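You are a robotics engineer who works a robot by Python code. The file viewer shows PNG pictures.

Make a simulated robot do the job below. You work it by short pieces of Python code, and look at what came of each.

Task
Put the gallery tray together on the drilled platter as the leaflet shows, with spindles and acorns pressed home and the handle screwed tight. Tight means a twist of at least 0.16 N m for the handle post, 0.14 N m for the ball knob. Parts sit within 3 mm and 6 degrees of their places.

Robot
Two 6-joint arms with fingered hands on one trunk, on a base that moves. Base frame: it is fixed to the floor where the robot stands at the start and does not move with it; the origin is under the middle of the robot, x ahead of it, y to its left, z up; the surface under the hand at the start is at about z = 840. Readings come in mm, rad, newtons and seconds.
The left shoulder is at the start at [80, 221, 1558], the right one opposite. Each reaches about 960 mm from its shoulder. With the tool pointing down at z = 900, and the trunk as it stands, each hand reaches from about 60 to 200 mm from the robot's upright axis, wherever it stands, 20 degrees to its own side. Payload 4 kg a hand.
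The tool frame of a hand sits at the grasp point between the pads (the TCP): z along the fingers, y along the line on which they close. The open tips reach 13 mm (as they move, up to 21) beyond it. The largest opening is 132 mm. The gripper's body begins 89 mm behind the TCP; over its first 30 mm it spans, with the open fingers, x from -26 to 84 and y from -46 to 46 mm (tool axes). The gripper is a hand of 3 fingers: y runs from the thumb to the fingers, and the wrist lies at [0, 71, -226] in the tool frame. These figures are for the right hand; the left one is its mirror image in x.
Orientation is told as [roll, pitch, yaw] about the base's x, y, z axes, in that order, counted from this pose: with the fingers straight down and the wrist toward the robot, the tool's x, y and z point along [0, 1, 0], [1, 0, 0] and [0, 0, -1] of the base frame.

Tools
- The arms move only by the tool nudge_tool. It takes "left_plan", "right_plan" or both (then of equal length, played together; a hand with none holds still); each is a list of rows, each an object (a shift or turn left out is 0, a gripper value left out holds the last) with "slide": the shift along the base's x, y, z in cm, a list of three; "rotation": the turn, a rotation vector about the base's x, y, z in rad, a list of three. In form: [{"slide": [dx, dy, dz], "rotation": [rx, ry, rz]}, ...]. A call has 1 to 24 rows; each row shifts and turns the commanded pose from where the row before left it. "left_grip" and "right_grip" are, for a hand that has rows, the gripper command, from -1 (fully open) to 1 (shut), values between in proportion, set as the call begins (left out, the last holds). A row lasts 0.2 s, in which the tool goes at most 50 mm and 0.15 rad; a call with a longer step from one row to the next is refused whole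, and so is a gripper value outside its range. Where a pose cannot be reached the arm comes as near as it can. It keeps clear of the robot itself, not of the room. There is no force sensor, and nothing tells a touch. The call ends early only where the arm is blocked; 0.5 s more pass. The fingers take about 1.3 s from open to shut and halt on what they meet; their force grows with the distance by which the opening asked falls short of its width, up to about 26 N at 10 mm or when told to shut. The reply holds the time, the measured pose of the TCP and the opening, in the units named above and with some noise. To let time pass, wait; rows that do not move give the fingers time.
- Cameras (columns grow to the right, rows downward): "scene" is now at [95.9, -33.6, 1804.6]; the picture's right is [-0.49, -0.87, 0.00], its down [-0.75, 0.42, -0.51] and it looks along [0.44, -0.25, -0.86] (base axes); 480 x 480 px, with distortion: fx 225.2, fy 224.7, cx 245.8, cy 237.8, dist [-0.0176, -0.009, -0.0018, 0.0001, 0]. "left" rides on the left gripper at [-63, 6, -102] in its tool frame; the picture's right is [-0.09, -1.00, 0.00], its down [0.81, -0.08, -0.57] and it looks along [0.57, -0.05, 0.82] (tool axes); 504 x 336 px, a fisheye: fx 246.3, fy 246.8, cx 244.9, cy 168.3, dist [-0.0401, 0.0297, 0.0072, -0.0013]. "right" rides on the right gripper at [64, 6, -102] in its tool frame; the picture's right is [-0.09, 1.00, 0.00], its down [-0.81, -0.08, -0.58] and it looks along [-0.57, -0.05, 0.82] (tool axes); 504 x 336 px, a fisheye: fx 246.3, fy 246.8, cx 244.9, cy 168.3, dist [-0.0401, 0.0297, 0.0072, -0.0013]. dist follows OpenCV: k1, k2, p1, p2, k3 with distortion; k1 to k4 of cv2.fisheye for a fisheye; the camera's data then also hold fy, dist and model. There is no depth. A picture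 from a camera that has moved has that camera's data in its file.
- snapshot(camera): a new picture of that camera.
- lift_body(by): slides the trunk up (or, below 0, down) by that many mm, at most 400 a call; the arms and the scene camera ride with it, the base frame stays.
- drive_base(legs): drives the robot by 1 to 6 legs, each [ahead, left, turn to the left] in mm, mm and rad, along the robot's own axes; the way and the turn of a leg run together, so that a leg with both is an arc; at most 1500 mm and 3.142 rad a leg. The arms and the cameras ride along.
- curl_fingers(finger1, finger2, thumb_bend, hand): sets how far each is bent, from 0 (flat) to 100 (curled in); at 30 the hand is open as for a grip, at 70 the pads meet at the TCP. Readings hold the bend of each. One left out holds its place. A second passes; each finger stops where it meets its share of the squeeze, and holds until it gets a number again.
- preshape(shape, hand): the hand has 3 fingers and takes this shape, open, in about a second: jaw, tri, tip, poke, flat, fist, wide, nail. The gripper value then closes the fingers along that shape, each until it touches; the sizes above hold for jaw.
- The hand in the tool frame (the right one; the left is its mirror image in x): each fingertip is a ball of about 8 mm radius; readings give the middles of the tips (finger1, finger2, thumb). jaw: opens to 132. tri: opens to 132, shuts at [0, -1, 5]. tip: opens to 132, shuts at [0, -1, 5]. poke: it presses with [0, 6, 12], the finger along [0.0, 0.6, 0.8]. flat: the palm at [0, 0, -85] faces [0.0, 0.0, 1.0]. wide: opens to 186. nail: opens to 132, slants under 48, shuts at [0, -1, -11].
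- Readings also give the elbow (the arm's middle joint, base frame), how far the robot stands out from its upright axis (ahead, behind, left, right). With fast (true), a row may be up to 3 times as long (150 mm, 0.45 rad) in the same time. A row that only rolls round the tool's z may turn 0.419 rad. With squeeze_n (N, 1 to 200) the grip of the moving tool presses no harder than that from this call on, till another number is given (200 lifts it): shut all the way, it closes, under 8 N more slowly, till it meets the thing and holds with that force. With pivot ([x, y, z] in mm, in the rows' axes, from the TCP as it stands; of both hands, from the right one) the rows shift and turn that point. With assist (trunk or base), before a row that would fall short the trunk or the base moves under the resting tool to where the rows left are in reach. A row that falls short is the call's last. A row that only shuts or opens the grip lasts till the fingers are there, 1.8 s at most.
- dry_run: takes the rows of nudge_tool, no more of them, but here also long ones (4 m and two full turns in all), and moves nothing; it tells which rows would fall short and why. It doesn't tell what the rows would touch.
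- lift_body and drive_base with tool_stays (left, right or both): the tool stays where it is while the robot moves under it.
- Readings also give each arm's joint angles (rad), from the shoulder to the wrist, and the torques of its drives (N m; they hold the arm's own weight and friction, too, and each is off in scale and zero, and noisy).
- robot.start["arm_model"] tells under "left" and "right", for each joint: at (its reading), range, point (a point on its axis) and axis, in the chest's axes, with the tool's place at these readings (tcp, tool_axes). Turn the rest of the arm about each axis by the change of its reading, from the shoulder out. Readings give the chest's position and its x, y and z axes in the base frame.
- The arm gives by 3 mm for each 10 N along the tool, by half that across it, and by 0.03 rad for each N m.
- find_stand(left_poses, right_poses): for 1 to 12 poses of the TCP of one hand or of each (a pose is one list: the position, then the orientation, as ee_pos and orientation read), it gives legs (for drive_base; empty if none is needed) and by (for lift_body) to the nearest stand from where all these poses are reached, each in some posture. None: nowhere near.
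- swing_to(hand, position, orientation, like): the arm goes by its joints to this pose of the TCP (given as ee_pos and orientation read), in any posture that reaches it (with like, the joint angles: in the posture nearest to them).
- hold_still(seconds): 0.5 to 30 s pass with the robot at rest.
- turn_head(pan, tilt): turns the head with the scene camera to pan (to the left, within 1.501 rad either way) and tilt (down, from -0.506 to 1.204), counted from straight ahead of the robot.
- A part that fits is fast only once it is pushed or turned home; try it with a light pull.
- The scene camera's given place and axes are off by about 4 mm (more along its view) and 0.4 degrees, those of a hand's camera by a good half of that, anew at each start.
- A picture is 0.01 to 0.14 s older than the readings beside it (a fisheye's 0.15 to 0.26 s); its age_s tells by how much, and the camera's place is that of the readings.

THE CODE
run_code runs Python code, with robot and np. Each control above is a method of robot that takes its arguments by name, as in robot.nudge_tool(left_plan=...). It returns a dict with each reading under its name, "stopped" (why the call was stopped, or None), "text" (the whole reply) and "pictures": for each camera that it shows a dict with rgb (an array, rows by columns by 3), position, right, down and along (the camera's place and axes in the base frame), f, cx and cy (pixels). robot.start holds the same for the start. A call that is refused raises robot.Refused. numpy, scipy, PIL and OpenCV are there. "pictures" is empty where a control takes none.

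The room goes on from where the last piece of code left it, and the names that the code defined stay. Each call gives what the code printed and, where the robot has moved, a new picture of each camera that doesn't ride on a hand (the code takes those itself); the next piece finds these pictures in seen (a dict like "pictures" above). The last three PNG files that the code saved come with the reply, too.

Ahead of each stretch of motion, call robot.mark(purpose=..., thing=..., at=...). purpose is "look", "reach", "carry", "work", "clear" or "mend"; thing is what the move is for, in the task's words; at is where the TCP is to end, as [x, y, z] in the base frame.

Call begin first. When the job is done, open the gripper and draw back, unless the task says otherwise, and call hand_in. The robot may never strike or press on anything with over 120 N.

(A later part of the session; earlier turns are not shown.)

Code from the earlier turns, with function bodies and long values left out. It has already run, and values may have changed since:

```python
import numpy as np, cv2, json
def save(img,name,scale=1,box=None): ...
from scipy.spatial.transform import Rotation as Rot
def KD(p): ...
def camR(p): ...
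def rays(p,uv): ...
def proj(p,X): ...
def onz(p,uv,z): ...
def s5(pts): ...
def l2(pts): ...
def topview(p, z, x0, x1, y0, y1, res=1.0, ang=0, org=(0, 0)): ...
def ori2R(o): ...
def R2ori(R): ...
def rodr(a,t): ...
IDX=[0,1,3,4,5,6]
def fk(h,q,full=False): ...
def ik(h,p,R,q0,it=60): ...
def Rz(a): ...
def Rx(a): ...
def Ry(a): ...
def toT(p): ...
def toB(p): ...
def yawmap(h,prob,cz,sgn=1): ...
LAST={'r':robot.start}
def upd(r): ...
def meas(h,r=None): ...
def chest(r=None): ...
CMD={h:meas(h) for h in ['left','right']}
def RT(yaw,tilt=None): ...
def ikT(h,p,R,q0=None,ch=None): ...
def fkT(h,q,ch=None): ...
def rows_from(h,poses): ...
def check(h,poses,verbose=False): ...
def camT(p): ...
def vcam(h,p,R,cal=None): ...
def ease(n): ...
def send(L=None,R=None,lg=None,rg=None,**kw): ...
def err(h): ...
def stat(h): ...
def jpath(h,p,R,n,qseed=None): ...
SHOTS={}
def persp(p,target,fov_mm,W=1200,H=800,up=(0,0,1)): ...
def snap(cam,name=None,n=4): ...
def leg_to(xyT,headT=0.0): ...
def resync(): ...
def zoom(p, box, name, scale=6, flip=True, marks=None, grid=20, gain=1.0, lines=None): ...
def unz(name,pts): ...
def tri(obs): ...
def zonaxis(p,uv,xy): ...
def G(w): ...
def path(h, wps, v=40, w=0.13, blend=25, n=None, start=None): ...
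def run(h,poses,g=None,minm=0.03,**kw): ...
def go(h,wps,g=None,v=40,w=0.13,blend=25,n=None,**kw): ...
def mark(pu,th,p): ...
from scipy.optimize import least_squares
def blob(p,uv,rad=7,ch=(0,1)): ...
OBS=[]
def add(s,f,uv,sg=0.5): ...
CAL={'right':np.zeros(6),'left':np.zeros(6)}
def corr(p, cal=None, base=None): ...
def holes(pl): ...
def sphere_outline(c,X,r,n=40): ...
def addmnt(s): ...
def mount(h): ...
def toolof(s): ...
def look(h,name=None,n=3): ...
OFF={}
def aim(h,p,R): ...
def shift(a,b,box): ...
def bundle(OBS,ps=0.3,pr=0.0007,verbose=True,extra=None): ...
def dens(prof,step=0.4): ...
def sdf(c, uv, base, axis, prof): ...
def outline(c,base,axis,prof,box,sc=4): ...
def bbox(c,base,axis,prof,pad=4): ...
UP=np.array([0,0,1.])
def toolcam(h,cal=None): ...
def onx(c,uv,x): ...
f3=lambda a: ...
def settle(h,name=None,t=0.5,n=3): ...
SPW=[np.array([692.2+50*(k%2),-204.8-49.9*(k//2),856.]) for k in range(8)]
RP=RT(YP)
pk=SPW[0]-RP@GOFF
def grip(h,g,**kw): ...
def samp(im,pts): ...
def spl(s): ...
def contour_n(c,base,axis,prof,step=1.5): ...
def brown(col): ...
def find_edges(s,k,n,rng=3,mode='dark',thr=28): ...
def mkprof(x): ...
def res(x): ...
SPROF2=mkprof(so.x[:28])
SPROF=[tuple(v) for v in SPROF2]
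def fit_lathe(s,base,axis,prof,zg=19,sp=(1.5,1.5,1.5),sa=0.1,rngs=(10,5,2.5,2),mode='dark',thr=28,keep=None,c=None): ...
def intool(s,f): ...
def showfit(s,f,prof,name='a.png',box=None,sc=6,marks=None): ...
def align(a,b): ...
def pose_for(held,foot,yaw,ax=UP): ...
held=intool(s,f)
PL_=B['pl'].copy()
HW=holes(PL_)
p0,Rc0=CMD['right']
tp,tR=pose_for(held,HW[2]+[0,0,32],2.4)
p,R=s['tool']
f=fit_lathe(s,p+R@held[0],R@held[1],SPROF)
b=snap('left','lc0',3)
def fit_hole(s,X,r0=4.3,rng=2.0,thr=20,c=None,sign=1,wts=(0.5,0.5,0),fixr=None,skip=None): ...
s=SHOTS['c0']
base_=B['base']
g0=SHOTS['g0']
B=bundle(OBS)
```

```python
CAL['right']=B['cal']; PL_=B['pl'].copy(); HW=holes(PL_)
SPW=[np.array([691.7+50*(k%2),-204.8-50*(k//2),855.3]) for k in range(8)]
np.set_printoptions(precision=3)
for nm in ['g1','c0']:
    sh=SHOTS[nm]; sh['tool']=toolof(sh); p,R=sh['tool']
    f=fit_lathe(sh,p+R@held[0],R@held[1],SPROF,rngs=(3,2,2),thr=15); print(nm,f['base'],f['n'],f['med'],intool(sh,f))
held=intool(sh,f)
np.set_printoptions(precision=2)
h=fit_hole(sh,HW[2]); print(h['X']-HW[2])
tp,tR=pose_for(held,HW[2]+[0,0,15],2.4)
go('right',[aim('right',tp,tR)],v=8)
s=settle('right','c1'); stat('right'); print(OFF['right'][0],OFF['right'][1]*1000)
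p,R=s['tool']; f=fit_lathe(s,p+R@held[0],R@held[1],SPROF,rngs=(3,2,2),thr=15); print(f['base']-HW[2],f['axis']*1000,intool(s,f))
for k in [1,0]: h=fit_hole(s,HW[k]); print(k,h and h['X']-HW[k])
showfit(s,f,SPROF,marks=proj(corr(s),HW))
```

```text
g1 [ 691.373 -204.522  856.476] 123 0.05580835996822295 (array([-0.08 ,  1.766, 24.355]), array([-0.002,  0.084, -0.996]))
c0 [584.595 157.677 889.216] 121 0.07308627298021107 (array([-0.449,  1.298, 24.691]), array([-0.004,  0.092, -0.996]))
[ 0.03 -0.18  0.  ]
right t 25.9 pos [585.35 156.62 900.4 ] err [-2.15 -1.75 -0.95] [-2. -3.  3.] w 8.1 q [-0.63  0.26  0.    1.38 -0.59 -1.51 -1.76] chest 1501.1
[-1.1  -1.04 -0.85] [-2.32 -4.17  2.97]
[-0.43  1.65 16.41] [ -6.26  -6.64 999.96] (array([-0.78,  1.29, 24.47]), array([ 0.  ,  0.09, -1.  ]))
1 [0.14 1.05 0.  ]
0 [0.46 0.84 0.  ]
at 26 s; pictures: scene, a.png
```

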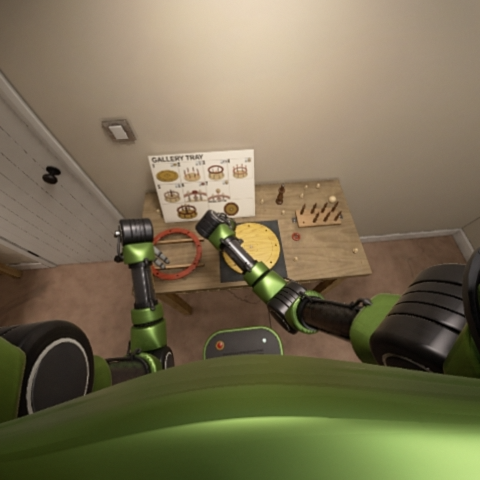

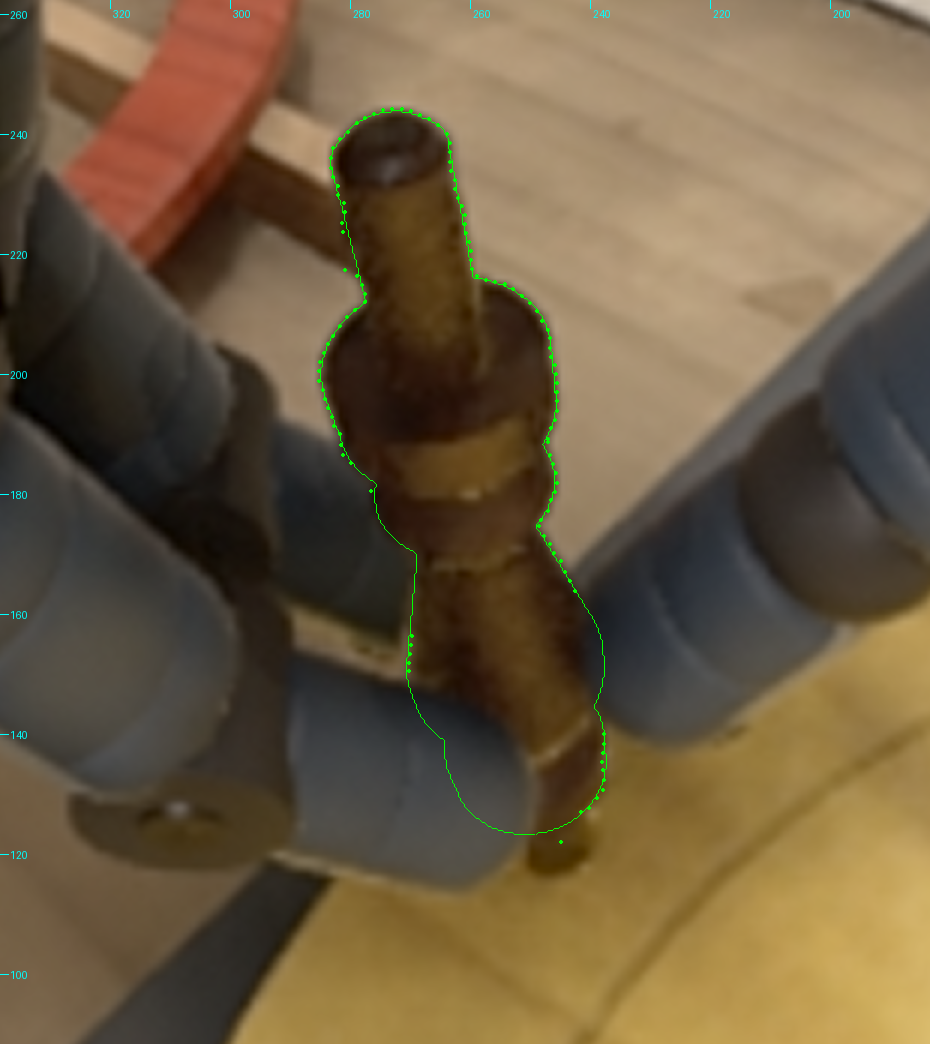

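```python
def nud(h,d,v=5,g=None,n=None,**kw):
    p,R=CMD[h]; return go(h,[(p+np.array(d,float),R)],v=v,g=g,n=n,**kw)
def tq(h): return np.array(LAST['r'][h+'_joint torques'])[IDX]
def platter_off(s,ks,near=None):
    o=[];w=[]
    for k in ks:
        uv=proj(corr(s),HW[k])[0]
        if not(8<uv[0]<496 and 8<uv[1]<328): continue
        h=fit_hole(s,HW[k])
        if h and h['n']>=30 and h['med']<0.2 and 3.7<h['r']<5.1:
            o.append(h['X']-HW[k]); w.append(1/(np.linalg.norm(HW[k]-(s['tool'][0] if near is None else near))**2+50**2))
    if not o: return np.zeros(3),0
    return np.average(o,0,w),len(o)
def sp_state(k,free,name=None,t=0.5):
    global held
    s=settle('right',name,t); p,R=s['tool']; f=fit_lathe(s,p+R@held[0],R@held[1],SPROF,rngs=(5,2.5,2),thr=15)
    off,n=platter_off(s,free); d=f['base']-HW[k]-off; it=intool(s,f)
    print('foot-hole',d,'axis',(f['axis'][:2]*1000).round(0),'| plat',off[:2],n,'| OFF',OFF['right'][0],(OFF['right'][1]*1000).round(0),'| held',it[0],(it[1][:2]*1000).round(0),'fit',f['inl'],round(f['med'],2),'| tq',tq('right')[:3])
    return s,f,d
print(tq('right'))
mark('work','spindle',tp-[0,0,15])
p0,Rc0=CMD['right']
go('right',[(p0+[0.7,-0.7,-3],Rc0),(p0+[0.7,-0.7,-14],Rc0)],v=4,blend=1)
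s,f,d=sp_state(2,[0,1,3],'c2')
showfit(s,f,SPROF,marks=proj(corr(s),HW))
```

```text
[-1.4  13.74  6.73 -0.56  0.08  0.04]
foot-hole [ 0.14 -0.17  6.61] axis [51. -0.] | plat [0.45 0.29] 2 | OFF [ 0.25 -1.77  3.17] [-1. -4.  4.] | held [ 0.01  1.96 24.36] [-41.  55.] fit 117 0.07 | tq [-0.09 11.57  4.8 ]
at 28 s; pictures: scene, a.png
```

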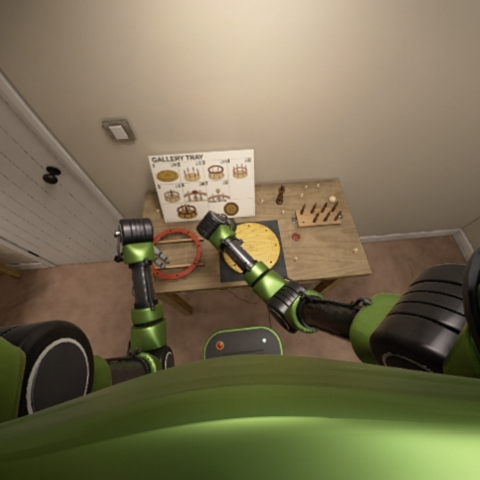

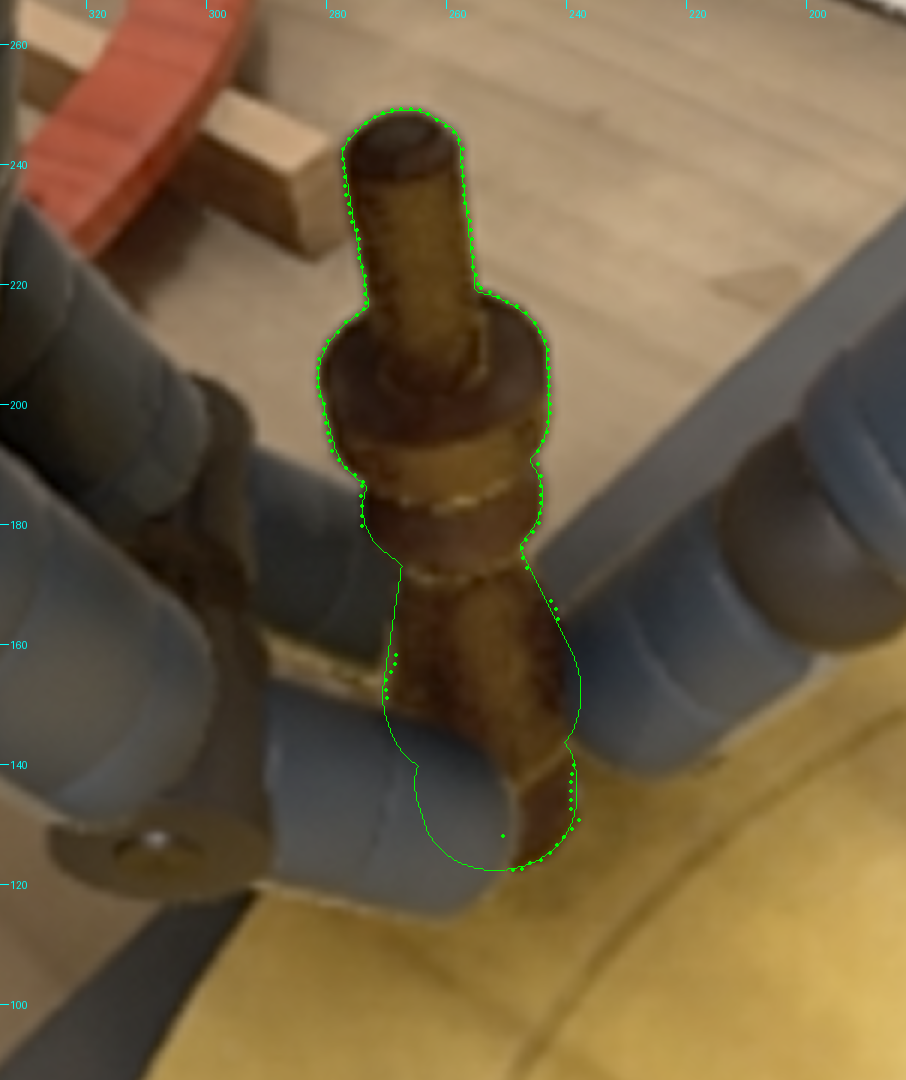

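```python
held=intool(s,f)
p0,Rc0=CMD['right']
go('right',[(p0+[-1.6,0,-1],Rc0),(p0+[-1.6,0,-6],Rc0)],v=2.5,blend=1)
s,f,d=sp_state(2,[0,1,3],'c3'); print(LAST['r']['right_fingertips'],LAST['r']['right_grip_width'])
showfit(s,f,SPROF,marks=proj(corr(s),HW))
```

```text
foot-hole [0.06 0.24 5.32] axis [42. 13.] | plat [-1.09 -0.56] 2 | OFF [-0.24 -1.77  7.36] [ 0. -8.  3.] | held [ 0.09  1.43 23.77] [-47.  69.] fit 128 0.09 | tq [-1.53  8.01  2.21]
[[11.7, 7.5, 3.7], [-12.2, 10.6, 4.0], [0.2, -12.5, 2.9]] 9.8
at 29 s; pictures: scene, a.png
```

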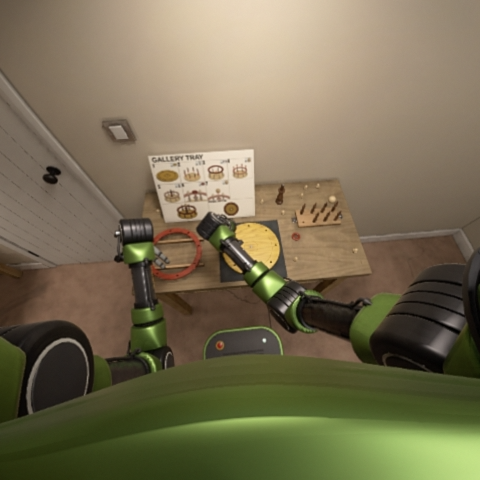

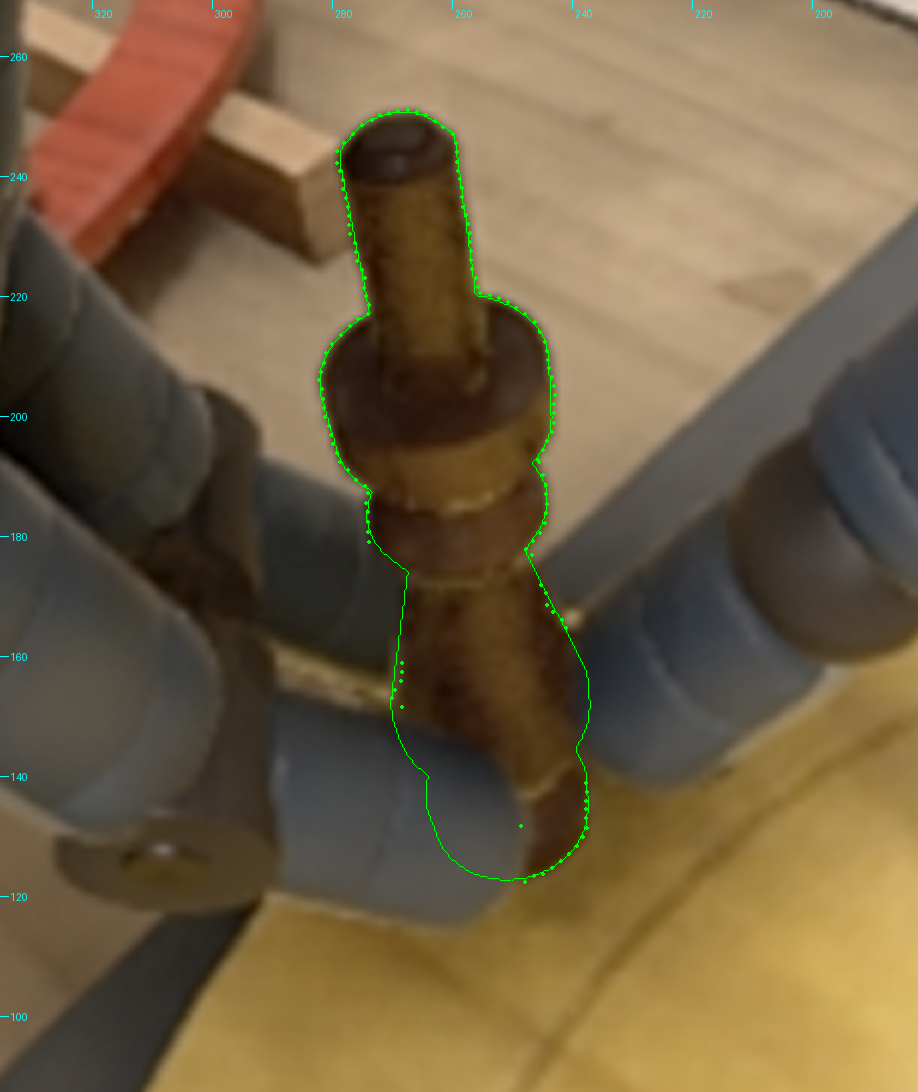

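```python
held=intool(s,f)
p0,Rc0=CMD['right']
go('right',[(p0+[-1.8,-0.5,-0.5],Rc0),(p0+[-1.8,-0.5,-5],Rc0)],v=2.5,blend=1)
s,f,d=sp_state(2,[0,1,3],'c4'); print(LAST['r']['right_fingertips'],LAST['r']['right_grip_width'])
showfit(s,f,SPROF,marks=proj(corr(s),HW))
```

```text
foot-hole [-1.96  0.53  2.51] axis [11. -2.] | plat [ 1.45 -0.21] 1 | OFF [ 1.48 -1.04  9.56] [  2. -10.   3.] | held [-0.56  1.27 23.78] [-18.  81.] fit 117 0.07 | tq [-0.63  5.74  0.94]
[[11.7, 7.5, 3.7], [-12.2, 10.6, 4.0], [0.2, -12.5, 2.9]] 9.7
at 31 s; pictures: scene, a.png
```

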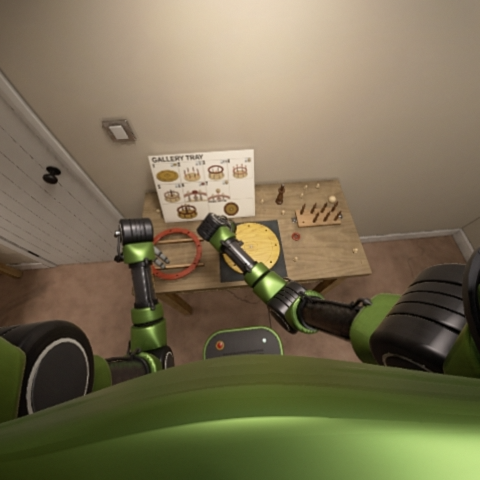

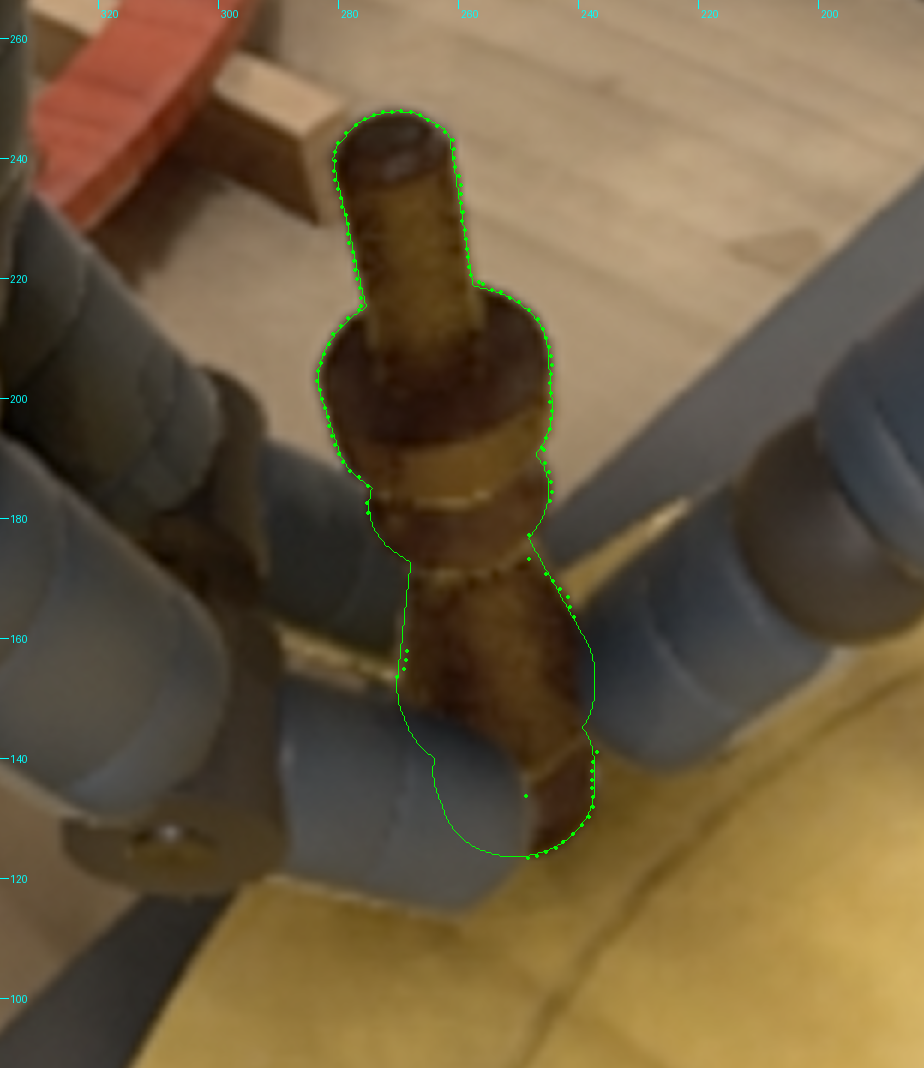

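```python
def ridge(s,c,cen,r,rng=2.5,n=120,thr=5):
    im=spl(s); ang=np.arange(n)*2*np.pi/n; D=np.c_[np.cos(ang),np.sin(ang),np.zeros(n)]; t=np.arange(-rng-1.5,rng+1.51,0.1); Tn=np.c_[-D[:,1],D[:,0],D[:,2]]
    Y=0;C=0
    for o in (-1.5,-.75,0,.75,1.5):
        Pw=np.array(cen)+D[:,None,:]*(r+t)[None,:,None]+Tn[:,None,:]*o; uv=proj(c,Pw.reshape(-1,3)).reshape(n,len(t),2); C=C+samp(im,uv)/5
        if o==0: uv0=uv
    Y=C@[0.5,0.5,0]; rs=np.minimum(Y[:,:-24],Y[:,24:])-Y[:,12:-12]; sy=0.5*(Y[:,:-24]+Y[:,24:])-Y[:,12:-12]; tt=t[12:-12]; out=[]
    for i in range(n):
        if uv0[i].min()<2 or uv0[i,:,0].max()>501 or uv0[i,:,1].max()>333: continue
        if not np.all((C[i,:,0]>1.25*C[i,:,2])&(C[i,:,1]>0.68*C[i,:,0])&(C[i,:,0]>85)): continue
        j=int(np.argmax(sy[i]))
        if rs[i,j]<thr or abs(tt[j])>rng: continue
        out.append(np.array(cen)+D[i]*(r+tt[j]))
    return np.array(out).reshape(-1,3)
for nm in ['r0','c0','c1']:
    sh=SHOTS[nm]; c=corr(sh,None,B['base'] if nm=='r0' else None)
    for r in (30,92):
        pts=ridge(sh,c,PL_[:3],r,4)
        so=least_squares(lambda x:np.linalg.norm(pts[:,:2]-x[:2],axis=1)-x[2],np.r_[PL_[:2],r],loss='cauchy',f_scale=0.2)
        print(nm,len(pts),so.x[:2]-PL_[:2],so.x[2],np.median(np.abs(so.fun)))
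```

```text
r0 111 [-0.13 -0.69] 30.11447022488516 0.08352186899569602
r0 70 [ 0.01 -0.73] 92.43742763166482 0.10493807430270863
c0 66 [0.03 0.14] 29.86979766137514 0.03942218101909667
c0 48 [0.22 0.08] 91.46452009793438 0.08493498485237438
c1 72 [-0.19  0.27] 30.193613902718827 0.04502304663148138
c1 38 [-0.01  0.2 ] 92.65451097690841 0.1314951006487206
at 31 s; pictures: none, as the robot has not moved
```

```python
def refine(s,free=(),sp=0.9,sr=0.002,c0=None,verbose=False):
    # camera pose of this picture, refined against the platter
    c0=c0 or corr(s); M0=camR(c0)
    def cam(x):
        M=Rot.from_rotvec(x[3:]).as_matrix()@M0; q=dict(c0); q.update(position=c0['position']+x[:3],right=M[:,0],down=M[:,1],along=M[:,2]); return q
    x=np.zeros(6); cen=PL_[:3]
    for rg in (3,1.2):
        c=cam(x); G_=[(r,proj(c,ridge(s,c,cen,r,rg))) for r in (30,92)]; Hh=[]
        for k in free:
            uv=proj(c,HW[k])[0]
            if not(8<uv[0]<496 and 8<uv[1]<328): continue
            h=fit_hole(s,HW[k],c=c)
            if h and h['n']>=30 and h['med']<0.2 and 3.7<h['r']<5.1: Hh.append((k,h['uv']))
        def res(x):
            c=cam(x); r=[x[:3]/sp,x[3:]/sr]
            for rad,uv in G_:
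                if len(uv): r.append((np.linalg.norm(onz(c,uv,cen[2])[:,:2]-cen[:2],axis=1)-rad)/0.3)
            for k,uv in Hh: r.append((onz(c,uv,cen[2])[0,:2]-HW[k,:2])/0.2)
            return np.concatenate(r)
        so=least_squares(res,x,loss='soft_l1',x_scale=[1,1,1,.003,.003,.003]); x=so.x
    c=cam(x); c['info']=(x[:3].round(2),(x[3:]*1000).round(1),[len(g[1]) for g in G_],len(Hh),round(float(np.median(np.abs(so.fun))),2))
    return c
def toolofc(c,h):
    t=toolcam(h); R=camR(c)@camR(t).T; return c['position']-R@t['position'],R
def sp_meas(s,k,free,verbose=True):
    c=refine(s,free); p,R=toolofc(c,'right'); f=fit_lathe(s,p+R@held[0],R@held[1],SPROF,rngs=(5,2.5,2),thr=15,c=c)
    f['held']=(R.T@(f['base']-p),R.T@f['axis']); f['d']=f['base']-HW[k]; f['tool']=(p,R); f['c']=c
    f['off']=(p-s['cmd'][0],Rot.from_matrix(R@s['cmd'][1].T).as_rotvec())
    if verbose: print('foot-hole',f['d'],'axis',(f['axis'][:2]*1000).round(0),'| off',f['off'][0],(f['off'][1]*1000).round(0),'| held',f['held'][0],(f['held'][1][:2]*1000).round(0),'fit',f['inl'],round(f['med'],2),'|',c['info'])
    return f
for nm in ['c0','c1','c2','c3','c4']: f=sp_meas(SHOTS[nm],2,[0,1,3,7])
```

```text
foot-hole [-0.42 -0.95 30.46] axis [-8.  6.] | off [-0.65 -2.4  -1.08] [-2. -2.  3.] | held [-0.54  1.27 24.57] [-4. 93.] fit 111 0.07 | (array([-0.21,  0.02,  1.06]), array([ 1.4,  0.5, -1.4]), [75, 49], 2, 0.3)
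foot-hole [ 0.31  1.01 15.62] axis [-6. -7.] | off [-0.32 -1.67 -1.82] [-2. -4. -0.] | held [-0.73  1.32 24.3 ] [ 5. 92.] fit 110 0.07 | (array([ 0.63, -0.55, -0.83]), array([ 0.2,  0.4, -3.1]), [74, 40], 2, 0.33)
foot-hole [0.56 0.08 6.36] axis [52. -1.] | off [ 0.24 -1.76  2.71] [-1. -3.  2.] | held [ 0.06  1.96 24.15] [-41.  55.] fit 117 0.06 | (array([-0.1 ,  0.06, -0.25]), array([ 0. ,  0.6, -2.6]), [72, 32], 2, 0.06)
foot-hole [0.47 0.25 4.85] axis [41. 14.] | off [ 1.2  -1.19  6.75] [-1. -8.  2.] | held [ 0.06  1.42 23.62] [-47.  70.] fit 127 0.09 | (array([ 1.35,  0.7 , -0.42]), array([-0.9, -0.4, -0.8]), [72, 33], 2, 0.33)
foot-hole [0.26 0.19 0.55] axis [10. -1.] | off [ 2.21 -1.14  7.61] [  0. -11.   1.] | held [-0.56  1.27 23.78] [-18.  81.] fit 117 0.07 | (array([ 0.52,  0.1 , -1.93]), array([-1.2, -1.1, -2. ]), [73, 30], 1, 0.31)
at 31 s; pictures: none, as the robot has not moved
```

```python
held=f['held']
nud('right',[-0.8,0,-4],v=2.5)
s=settle('right','c5'); f=sp_meas(s,2,[0,1,3,7]); print(tq('right'),LAST['r']['right_fingertips'],OFF['right'][0])
for box in [(20,20,200,110),(100,130,200,170)]: print(shift(SHOTS['c4'],s,box),shift(SHOTS['c3'],SHOTS['c4'],box))
showfit(s,f,SPROF)
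```

```text
foot-hole [-0.07  0.24  0.58] axis [ 7. 16.] | off [ 3.38 -1.47 10.14] [  1. -13.   2.] | held [-0.34  2.19 22.36] [-30.  93.] fit 109 0.07 | (array([ 0.9 , -0.71, -1.21]), array([-1.9, -0.3, -1.2]), [73, 29], 1, 0.32)
[-2.58  3.18 -0.54  1.45  0.11  0.09] [[11.4, 7.3, 2.7], [-12.5, 12.3, 4.9], [0.2, -10.8, 1.4]] [ 2.39 -0.53 11.44]
[-0.32  0.18] [-3.58  3.17]
[0.29 1.  ] [-3.03  3.51]
at 32 s; pictures: scene, a.png
```

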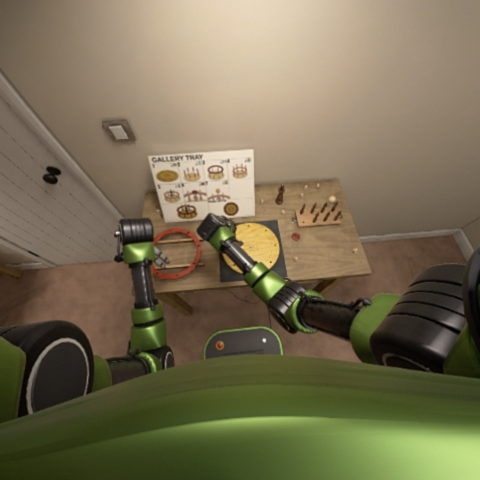

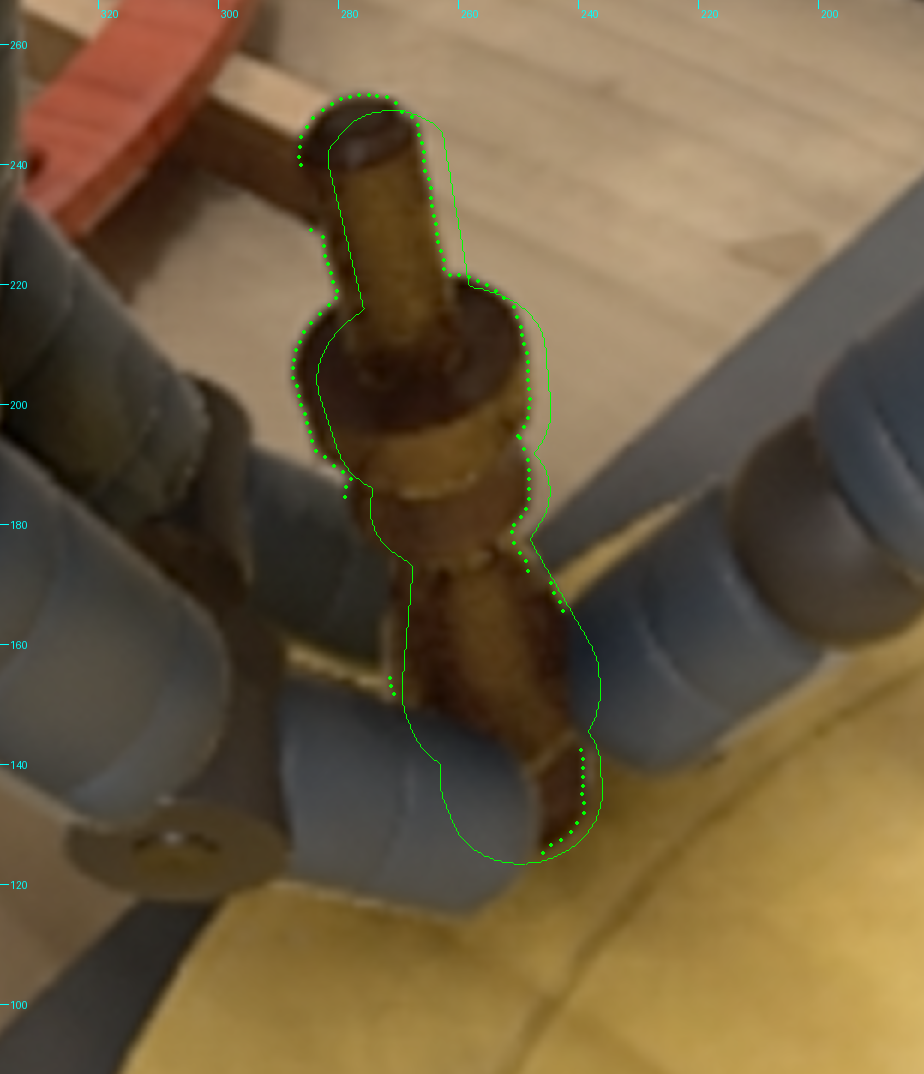

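```python
def showfit(s,f,prof,name='a.png',box=None,sc=6,marks=None):
    c=f.get('c') or corr(s); bx=bbox(c,f['base'],f['axis'],prof)
    mk=f['e'] if marks is None else np.r_[f['e'],marks]
    return zoom(s,box or (max(bx[0]-45,0),max(bx[1]-25,0),bx[2]+45,min(bx[3]+10,336)),name,sc,gain=1.3,lines=outline(c,f['base'],f['axis'],prof,bx,3),marks=mk)
held=f['held']; FREE=np.array([-0.3,-1.7,-1.8])
neutral=f['tool'][0]-FREE; print(neutral-CMD['right'][0])
go('right',[(neutral+[0,0,3.5],CMD['right'][1])],v=6)
s=settle('right','c6'); f=sp_meas(s,2,[0,1,3,7]); print(tq('right'),LAST['r']['right_fingertips'],OFF['right'][0])
for box in [(20,20,200,110),(100,130,200,170),(300,20,400,70)]: print(shift(SHOTS['c5'],s,box))
showfit(s,f,SPROF)
```

```text
[ 3.68  0.23 11.94]
foot-hole [0.25 0.11 0.66] axis [ 8. 14.] | off [ 0.43 -2.52 -2.91] [-3. -4.  3.] | held [-0.76  2.67 24.72] [-21.  96.] fit 106 0.06 | (array([ 0.95, -0.74, -0.9 ]), array([-3.2, -1.2,  1.3]), [72, 35], 1, 0.31)
[-0.51 16.08  8.34 -0.91  0.29  0.05] [[12.3, 7.2, 4.5], [-11.9, 11.7, 5.8], [-0.1, -10.3, 2.5]] [-0.57 -1.51 -1.9 ]
[ 4.41 -1.46]
[ 3.39 -1.34]
[-0.36 -1.4 ]
at 34 s; pictures: scene, a.png
```

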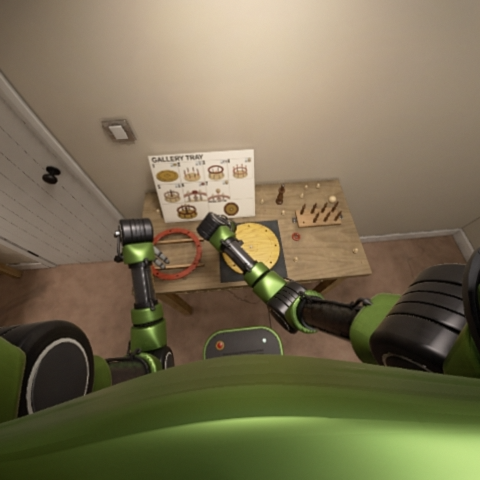

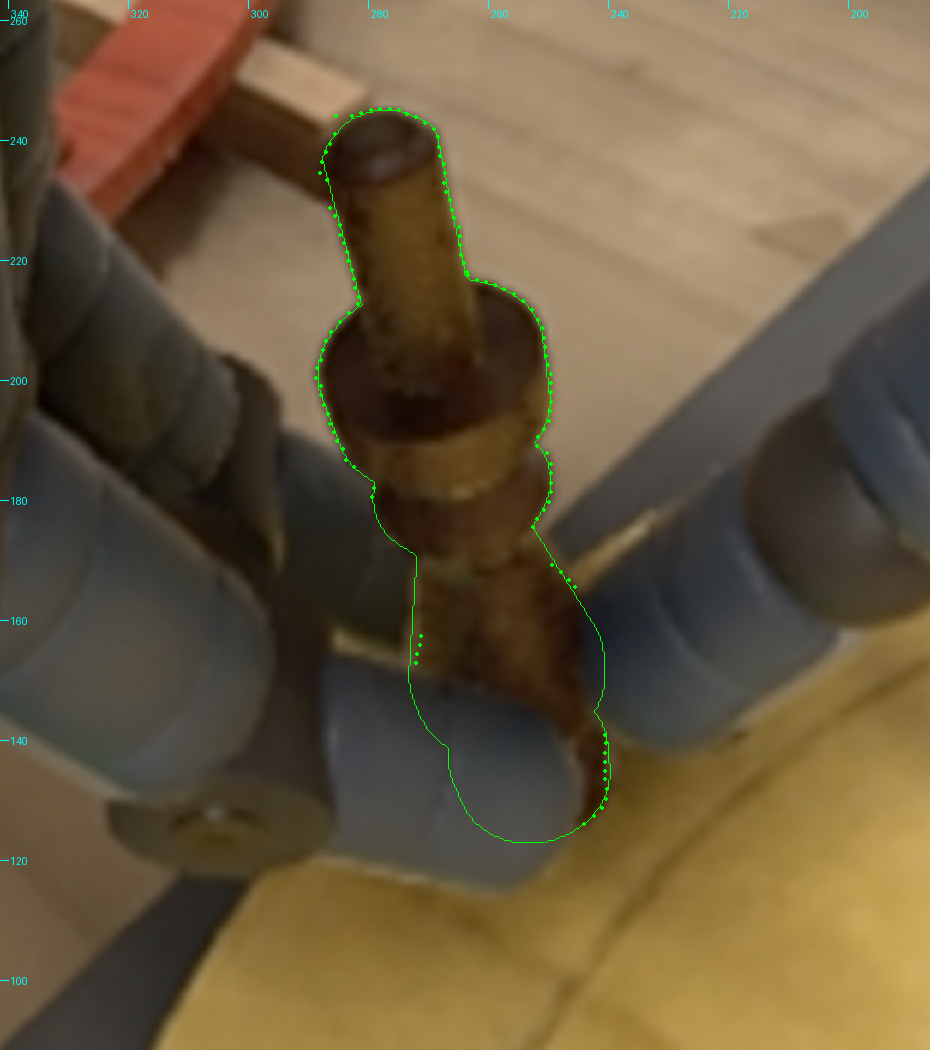

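```python
GOFF=np.array([-0.4,3.2,25.0]); CRUISE=958
PLACED=[2]
def leave_and_reach(i):
    # open, rise clear, cross to spindle i and stop 20 mm above the grip
    global pk
    pk=SPW[i]-RP@GOFF; p0,Rc0=CMD['right']; OFF['right']=(np.array([-0.5,-2.8,0.8]),np.array([-0.004,-0.001,0.001]))
    mark('clear','spindle',[p0[0],p0[1],CRUISE])
    go('right',[(p0+[0,0,-2],Rc0)],g=G(29),n=2)
    mark('reach','spindle',pk)
    a,Ra=aim('right',pk,RP)
    go('right',[([p0[0],p0[1],CRUISE+12],Rc0),([a[0],a[1],CRUISE+12],Ra),(a+[0,0,22],Ra)],v=42,blend=22)
    s=settle('right','pre%d'%i); p,R=s['tool']
    f=fit_lathe(s,SPW[i],UP,SPROF,sa=0.01,sp=(2,2,2),rngs=(6,3,2)); it=intool(s,f)
    print('seen at',f['base']-SPW[i],'in tool',it[0],'fit',f['inl'],round(f['med'],2),'OFF',OFF['right'][0],(OFF['right'][1]*1000).round(0))
    return s,f
s,f=leave_and_reach(1); stat('right')
showfit(s,f,SPROF)
```

```text
seen at [-0.69  0.44  0.43] in tool [ 1.87  2.25 45.42] fit 125 0.07 OFF [ 0.43 -0.51 -0.35] [-3.  0.  1.]
right t 39.9 pos [ 745.29 -203.99  901.7 ] err [1.96 1.03 0.2 ] [-2. -0. -3.] w 29.8 q [ 0.1   0.48  0.    1.04 -0.63 -1.18 -1.98] chest 1500.1
at 40 s; pictures: scene, a.png
```

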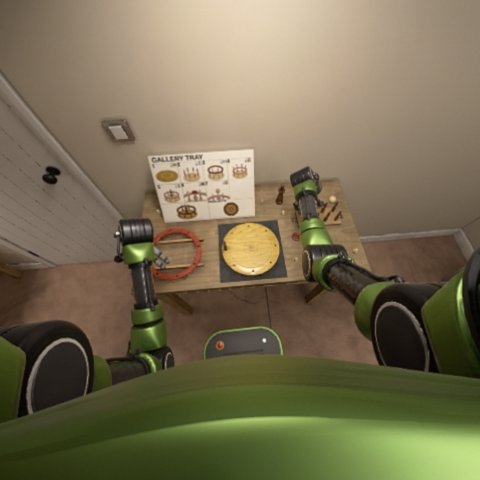

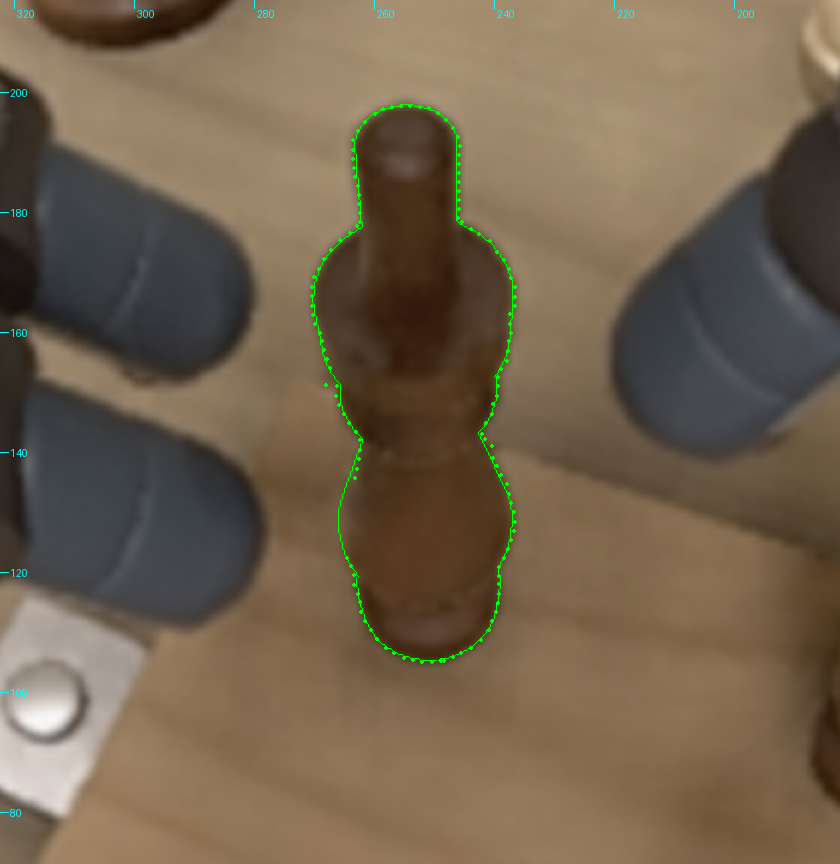

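```python
def pick_and_carry(i,k,s,f,yaw=2.4):
    global held
    R=s['tool'][1]; d=R@(intool(s,f)[0]-GOFF); p0,Rc0=CMD['right']
    go('right',[(p0+[d[0],d[1],-7],Rc0),(p0+d,Rc0)],v=10,blend=3)
    grip('right',1.0); s=settle('right','grip%d'%i); p,R=s['tool']
    f=fit_lathe(s,p+R@[0,2.5,24.5],R@[0,0.04,-1],SPROF,rngs=(12,5,2.5,2),thr=20); held=intool(s,f)
    print('held',held[0],(held[1][:2]*1000).round(0),'fit',f['inl'],round(f['med'],2),'w',LAST['r']['right_grip_width'])
    showfit(s,f,SPROF,'b.png',sc=4)
    assert f['inl']>70 and 5<LAST['r']['right_grip_width']<14 and np.abs(held[1][:2]).max()<0.15
    tp,tR=pose_for(held,HW[k]+[0,0,17],yaw); p0,Rc0=CMD['right']
    mark('carry','spindle',tp-[0,0,17])
    OFF['right']=(np.array([-0.5,-1.6,-1.3]),np.array([-0.002,-0.003,0.002])); a,Ra=aim('right',tp,tR)
    up=path('right',[(p0+f['axis']*16,Rc0)],v=8,n=3)
    P2=path('right',[([p0[0]-3,p0[1]+8,950],Rc0),([a[0],a[1],950],Ra),(a,Ra)],v=42,blend=18,start=up[-1])
    run('right',up+P2)
    s=settle('right','hov%d'%i); free=[j for j in range(8) if j not in PLACED and j!=k]
    f=sp_meas(s,k,free); held=f['held']; print(tq('right'))
    showfit(s,f,SPROF,sc=4,marks=proj(f['c'],HW))
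    return s,f
s,f=pick_and_carry(1,1,s,f)
c=f['c']; p2=fit_lathe(s,HW[2],UP,SPROF,sp=(0.3,0.3,0.3),rngs=(4,2,2),c=c); print(p2 and (p2['base']-HW[2],p2['axis']*1000,p2['inl']))
zoom(s,(0,0,504,336),'c.png',3,grid=50,marks=proj(c,HW))
```

```text
held [-1.12  2.2  25.34] [-21.  44.] fit 111 0.07 w 8.2
foot-hole [ 1.11  2.59 16.51] axis [-53.   5.] | off [-0.28  0.42 -1.38] [-2. -1.  2.] | held [-2.17  1.87 25.76] [13. 87.] fit 97 0.08 | (array([ 0.3 , -0.72,  0.15]), array([-1. , -0.2,  0.7]), [0, 49], 1, 0.26)
[-0.73 16.51  6.93 -0.49  0.15 -0.01]
(array([0.71, 0.59, 0.18]), array([  1.42,  20.45, 999.79]), 115)
at 48 s; pictures: scene, b.png, a.png, c.png
```

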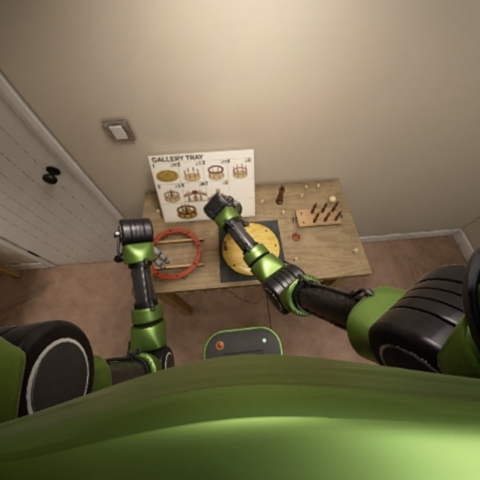

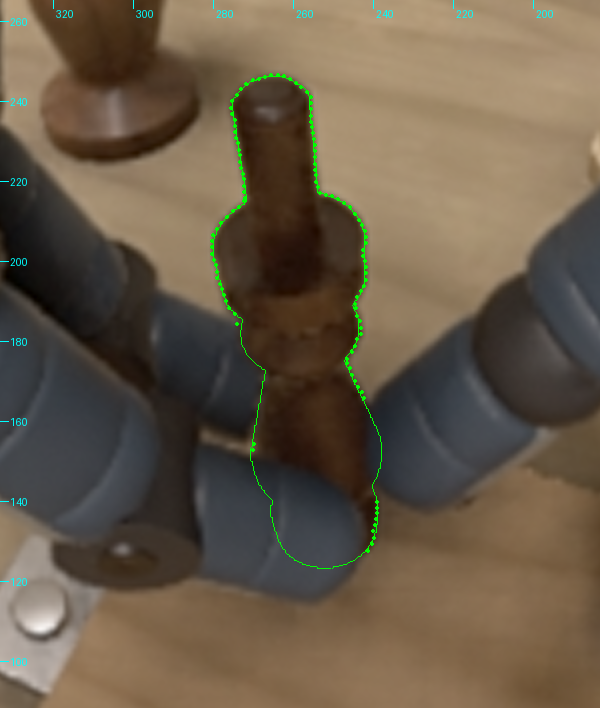

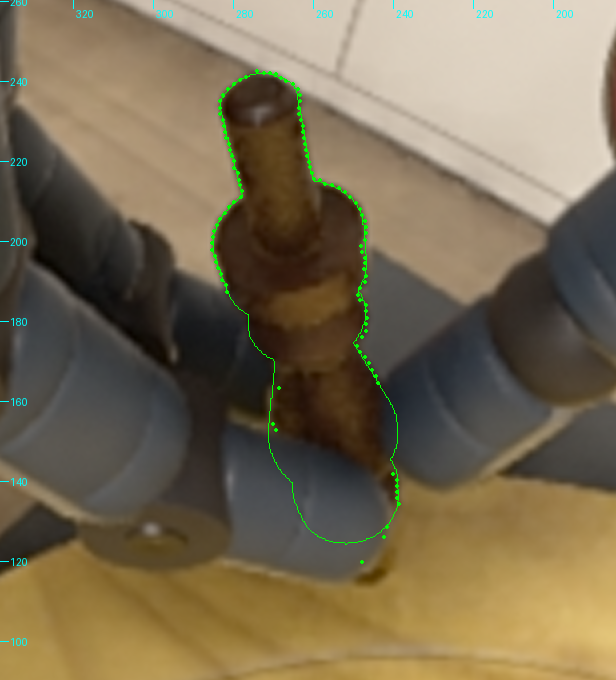

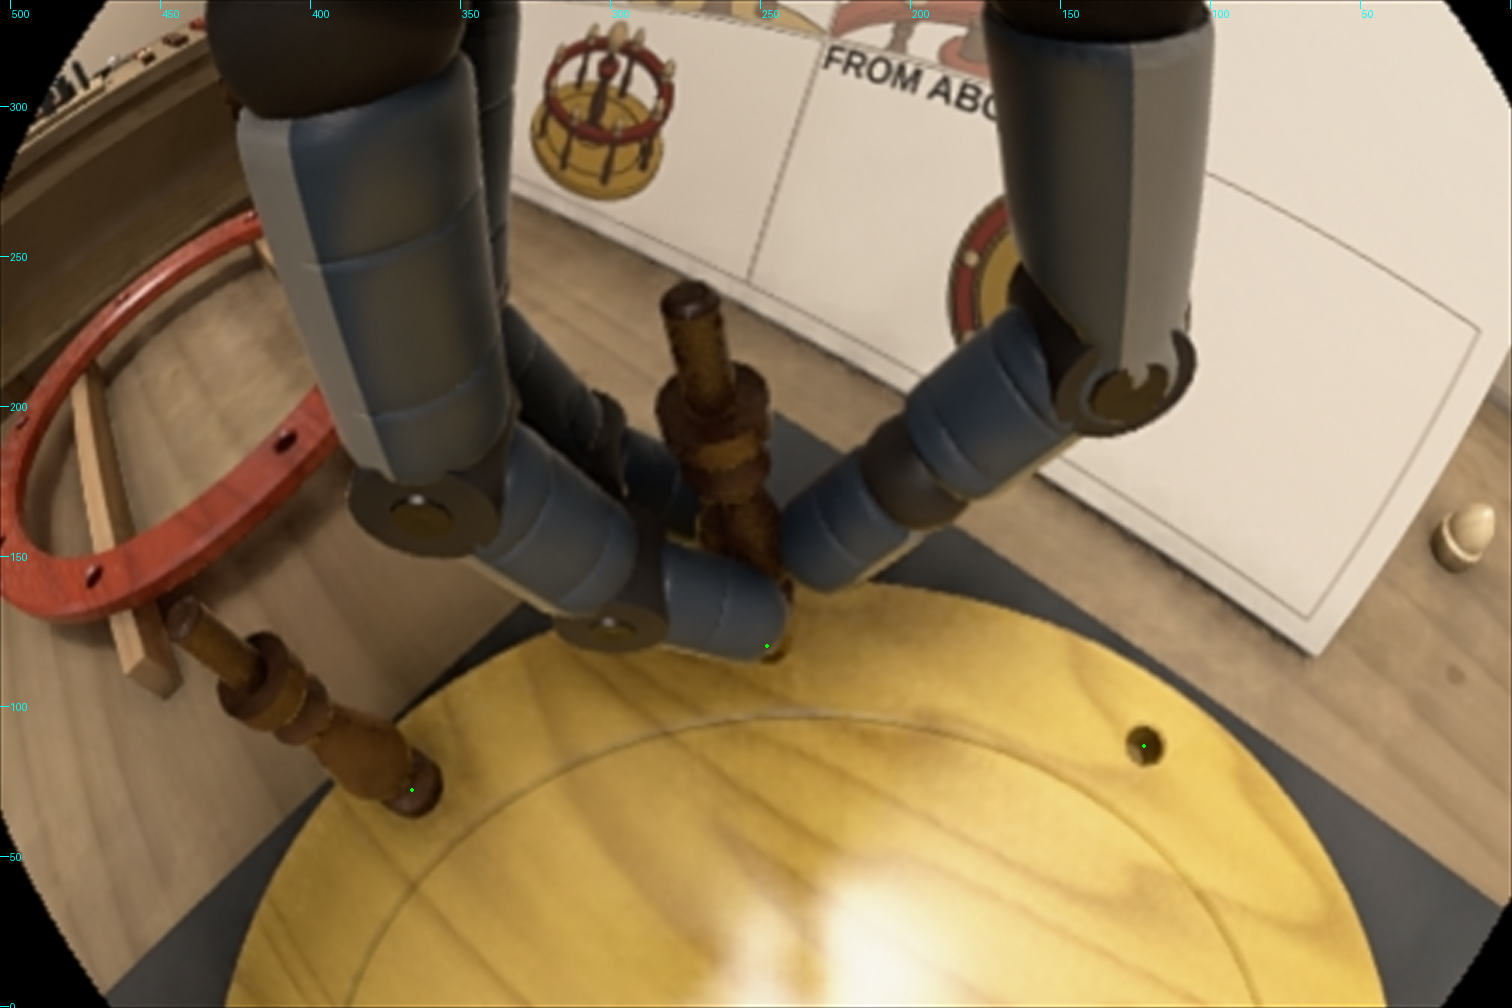

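```python
print(LAST['r']['right_fingertips'])
def start_in(i,k,f,z1=7.5):
    global held
    p,R=f['tool']; dR=align(f['axis'],UP); R1=dR@R; p0,Rc0=CMD['right']; b=f['held'][0]
    t1=HW[k]+[0,0,14.5]-R1@b; t2=HW[k]+[0,0,z1]-R1@b
    mark('work','spindle',t2-[0,0,z1])
    run('right',path('right',[(p0+t1-p,dR@Rc0)],v=4,w=0.04,n=2)+path('right',[(p0+t2-p,dR@Rc0)],n=3,start=(p0+t1-p,dR@Rc0)))
    s=settle('right','in%d'%i); free=[j for j in range(8) if j not in PLACED and j!=k]
    f0=f; f=sp_meas(s,k,free); held=f['held']; f['free']=f0['off'][0]; print(tq('right'),LAST['r']['right_fingertips'])
    showfit(s,f,SPROF,sc=4,marks=proj(f['c'],HW))
    return s,f
s,f=start_in(1,1,f)
```

```text
[[11.8, 4.9, 3.1], [-11.6, 12.2, 5.0], [0.4, -11.2, 2.1]]
foot-hole [ 0.59 -0.59  9.28] axis [ -4. -30.] | off [ 0.07 -0.61  0.44] [ 1. -5.  0.] | held [-2.53  2.02 25.81] [33. 68.] fit 90 0.06 | (array([ 0.73, -0.03, -0.4 ]), array([-0.4, -0.7,  0.3]), [0, 51], 1, 0.15)
[-0.19 14.95  5.89 -0.56  0.05 -0.08] [[12.8, 3.7, 4.2], [-12.7, 12.7, 3.9], [0.4, -11.2, 2.1]]
at 50 s; pictures: scene, a.png
```

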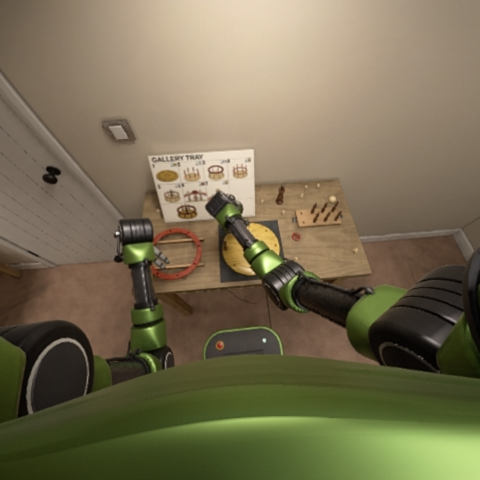

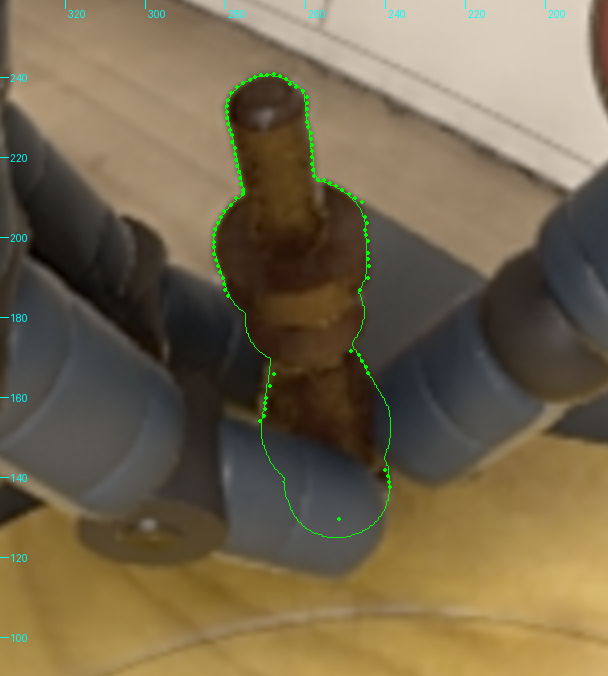

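```python
def press_sp(i,k,f,dz,ddef,name,gain=30):
    global held
    lat=np.r_[-f['axis'][:2]*gain,0]+np.array([-0.27,-0.05,0])*ddef; p0,Rc0=CMD['right']; fr=f['free']
    go('right',[(p0+lat*0.5+[0,0,-0.25*dz],Rc0),(p0+lat+[0,0,-dz],Rc0)],v=3.5,blend=1)
    s=settle('right',name+str(i)); free=[j for j in range(8) if j not in PLACED and j!=k]
    f=sp_meas(s,k,free); held=f['held']; f['free']=fr; print(tq('right'),LAST['r']['right_fingertips'])
    showfit(s,f,SPROF,sc=4,marks=proj(f['c'],HW))
    return s,f
s,f=press_sp(1,1,f,10,5,'pa')
```

```text
foot-hole [1.48 0.45 4.18] axis [ 30. -22.] | off [ 2.55 -0.7   4.93] [-1. -7. -1.] | held [-2.61  2.71 25.45] [ 3. 46.] fit 77 0.08 | (array([ 1.54, -0.97, -0.67]), array([-1.1, -1. ,  0.2]), [0, 50], 1, 0.31)
[-0.75 10.27  2.6   0.22  0.2   0.13] [[12.8, 3.7, 4.2], [-12.7, 12.7, 3.9], [0.4, -11.2, 2.1]]
at 52 s; pictures: scene, a.png
```

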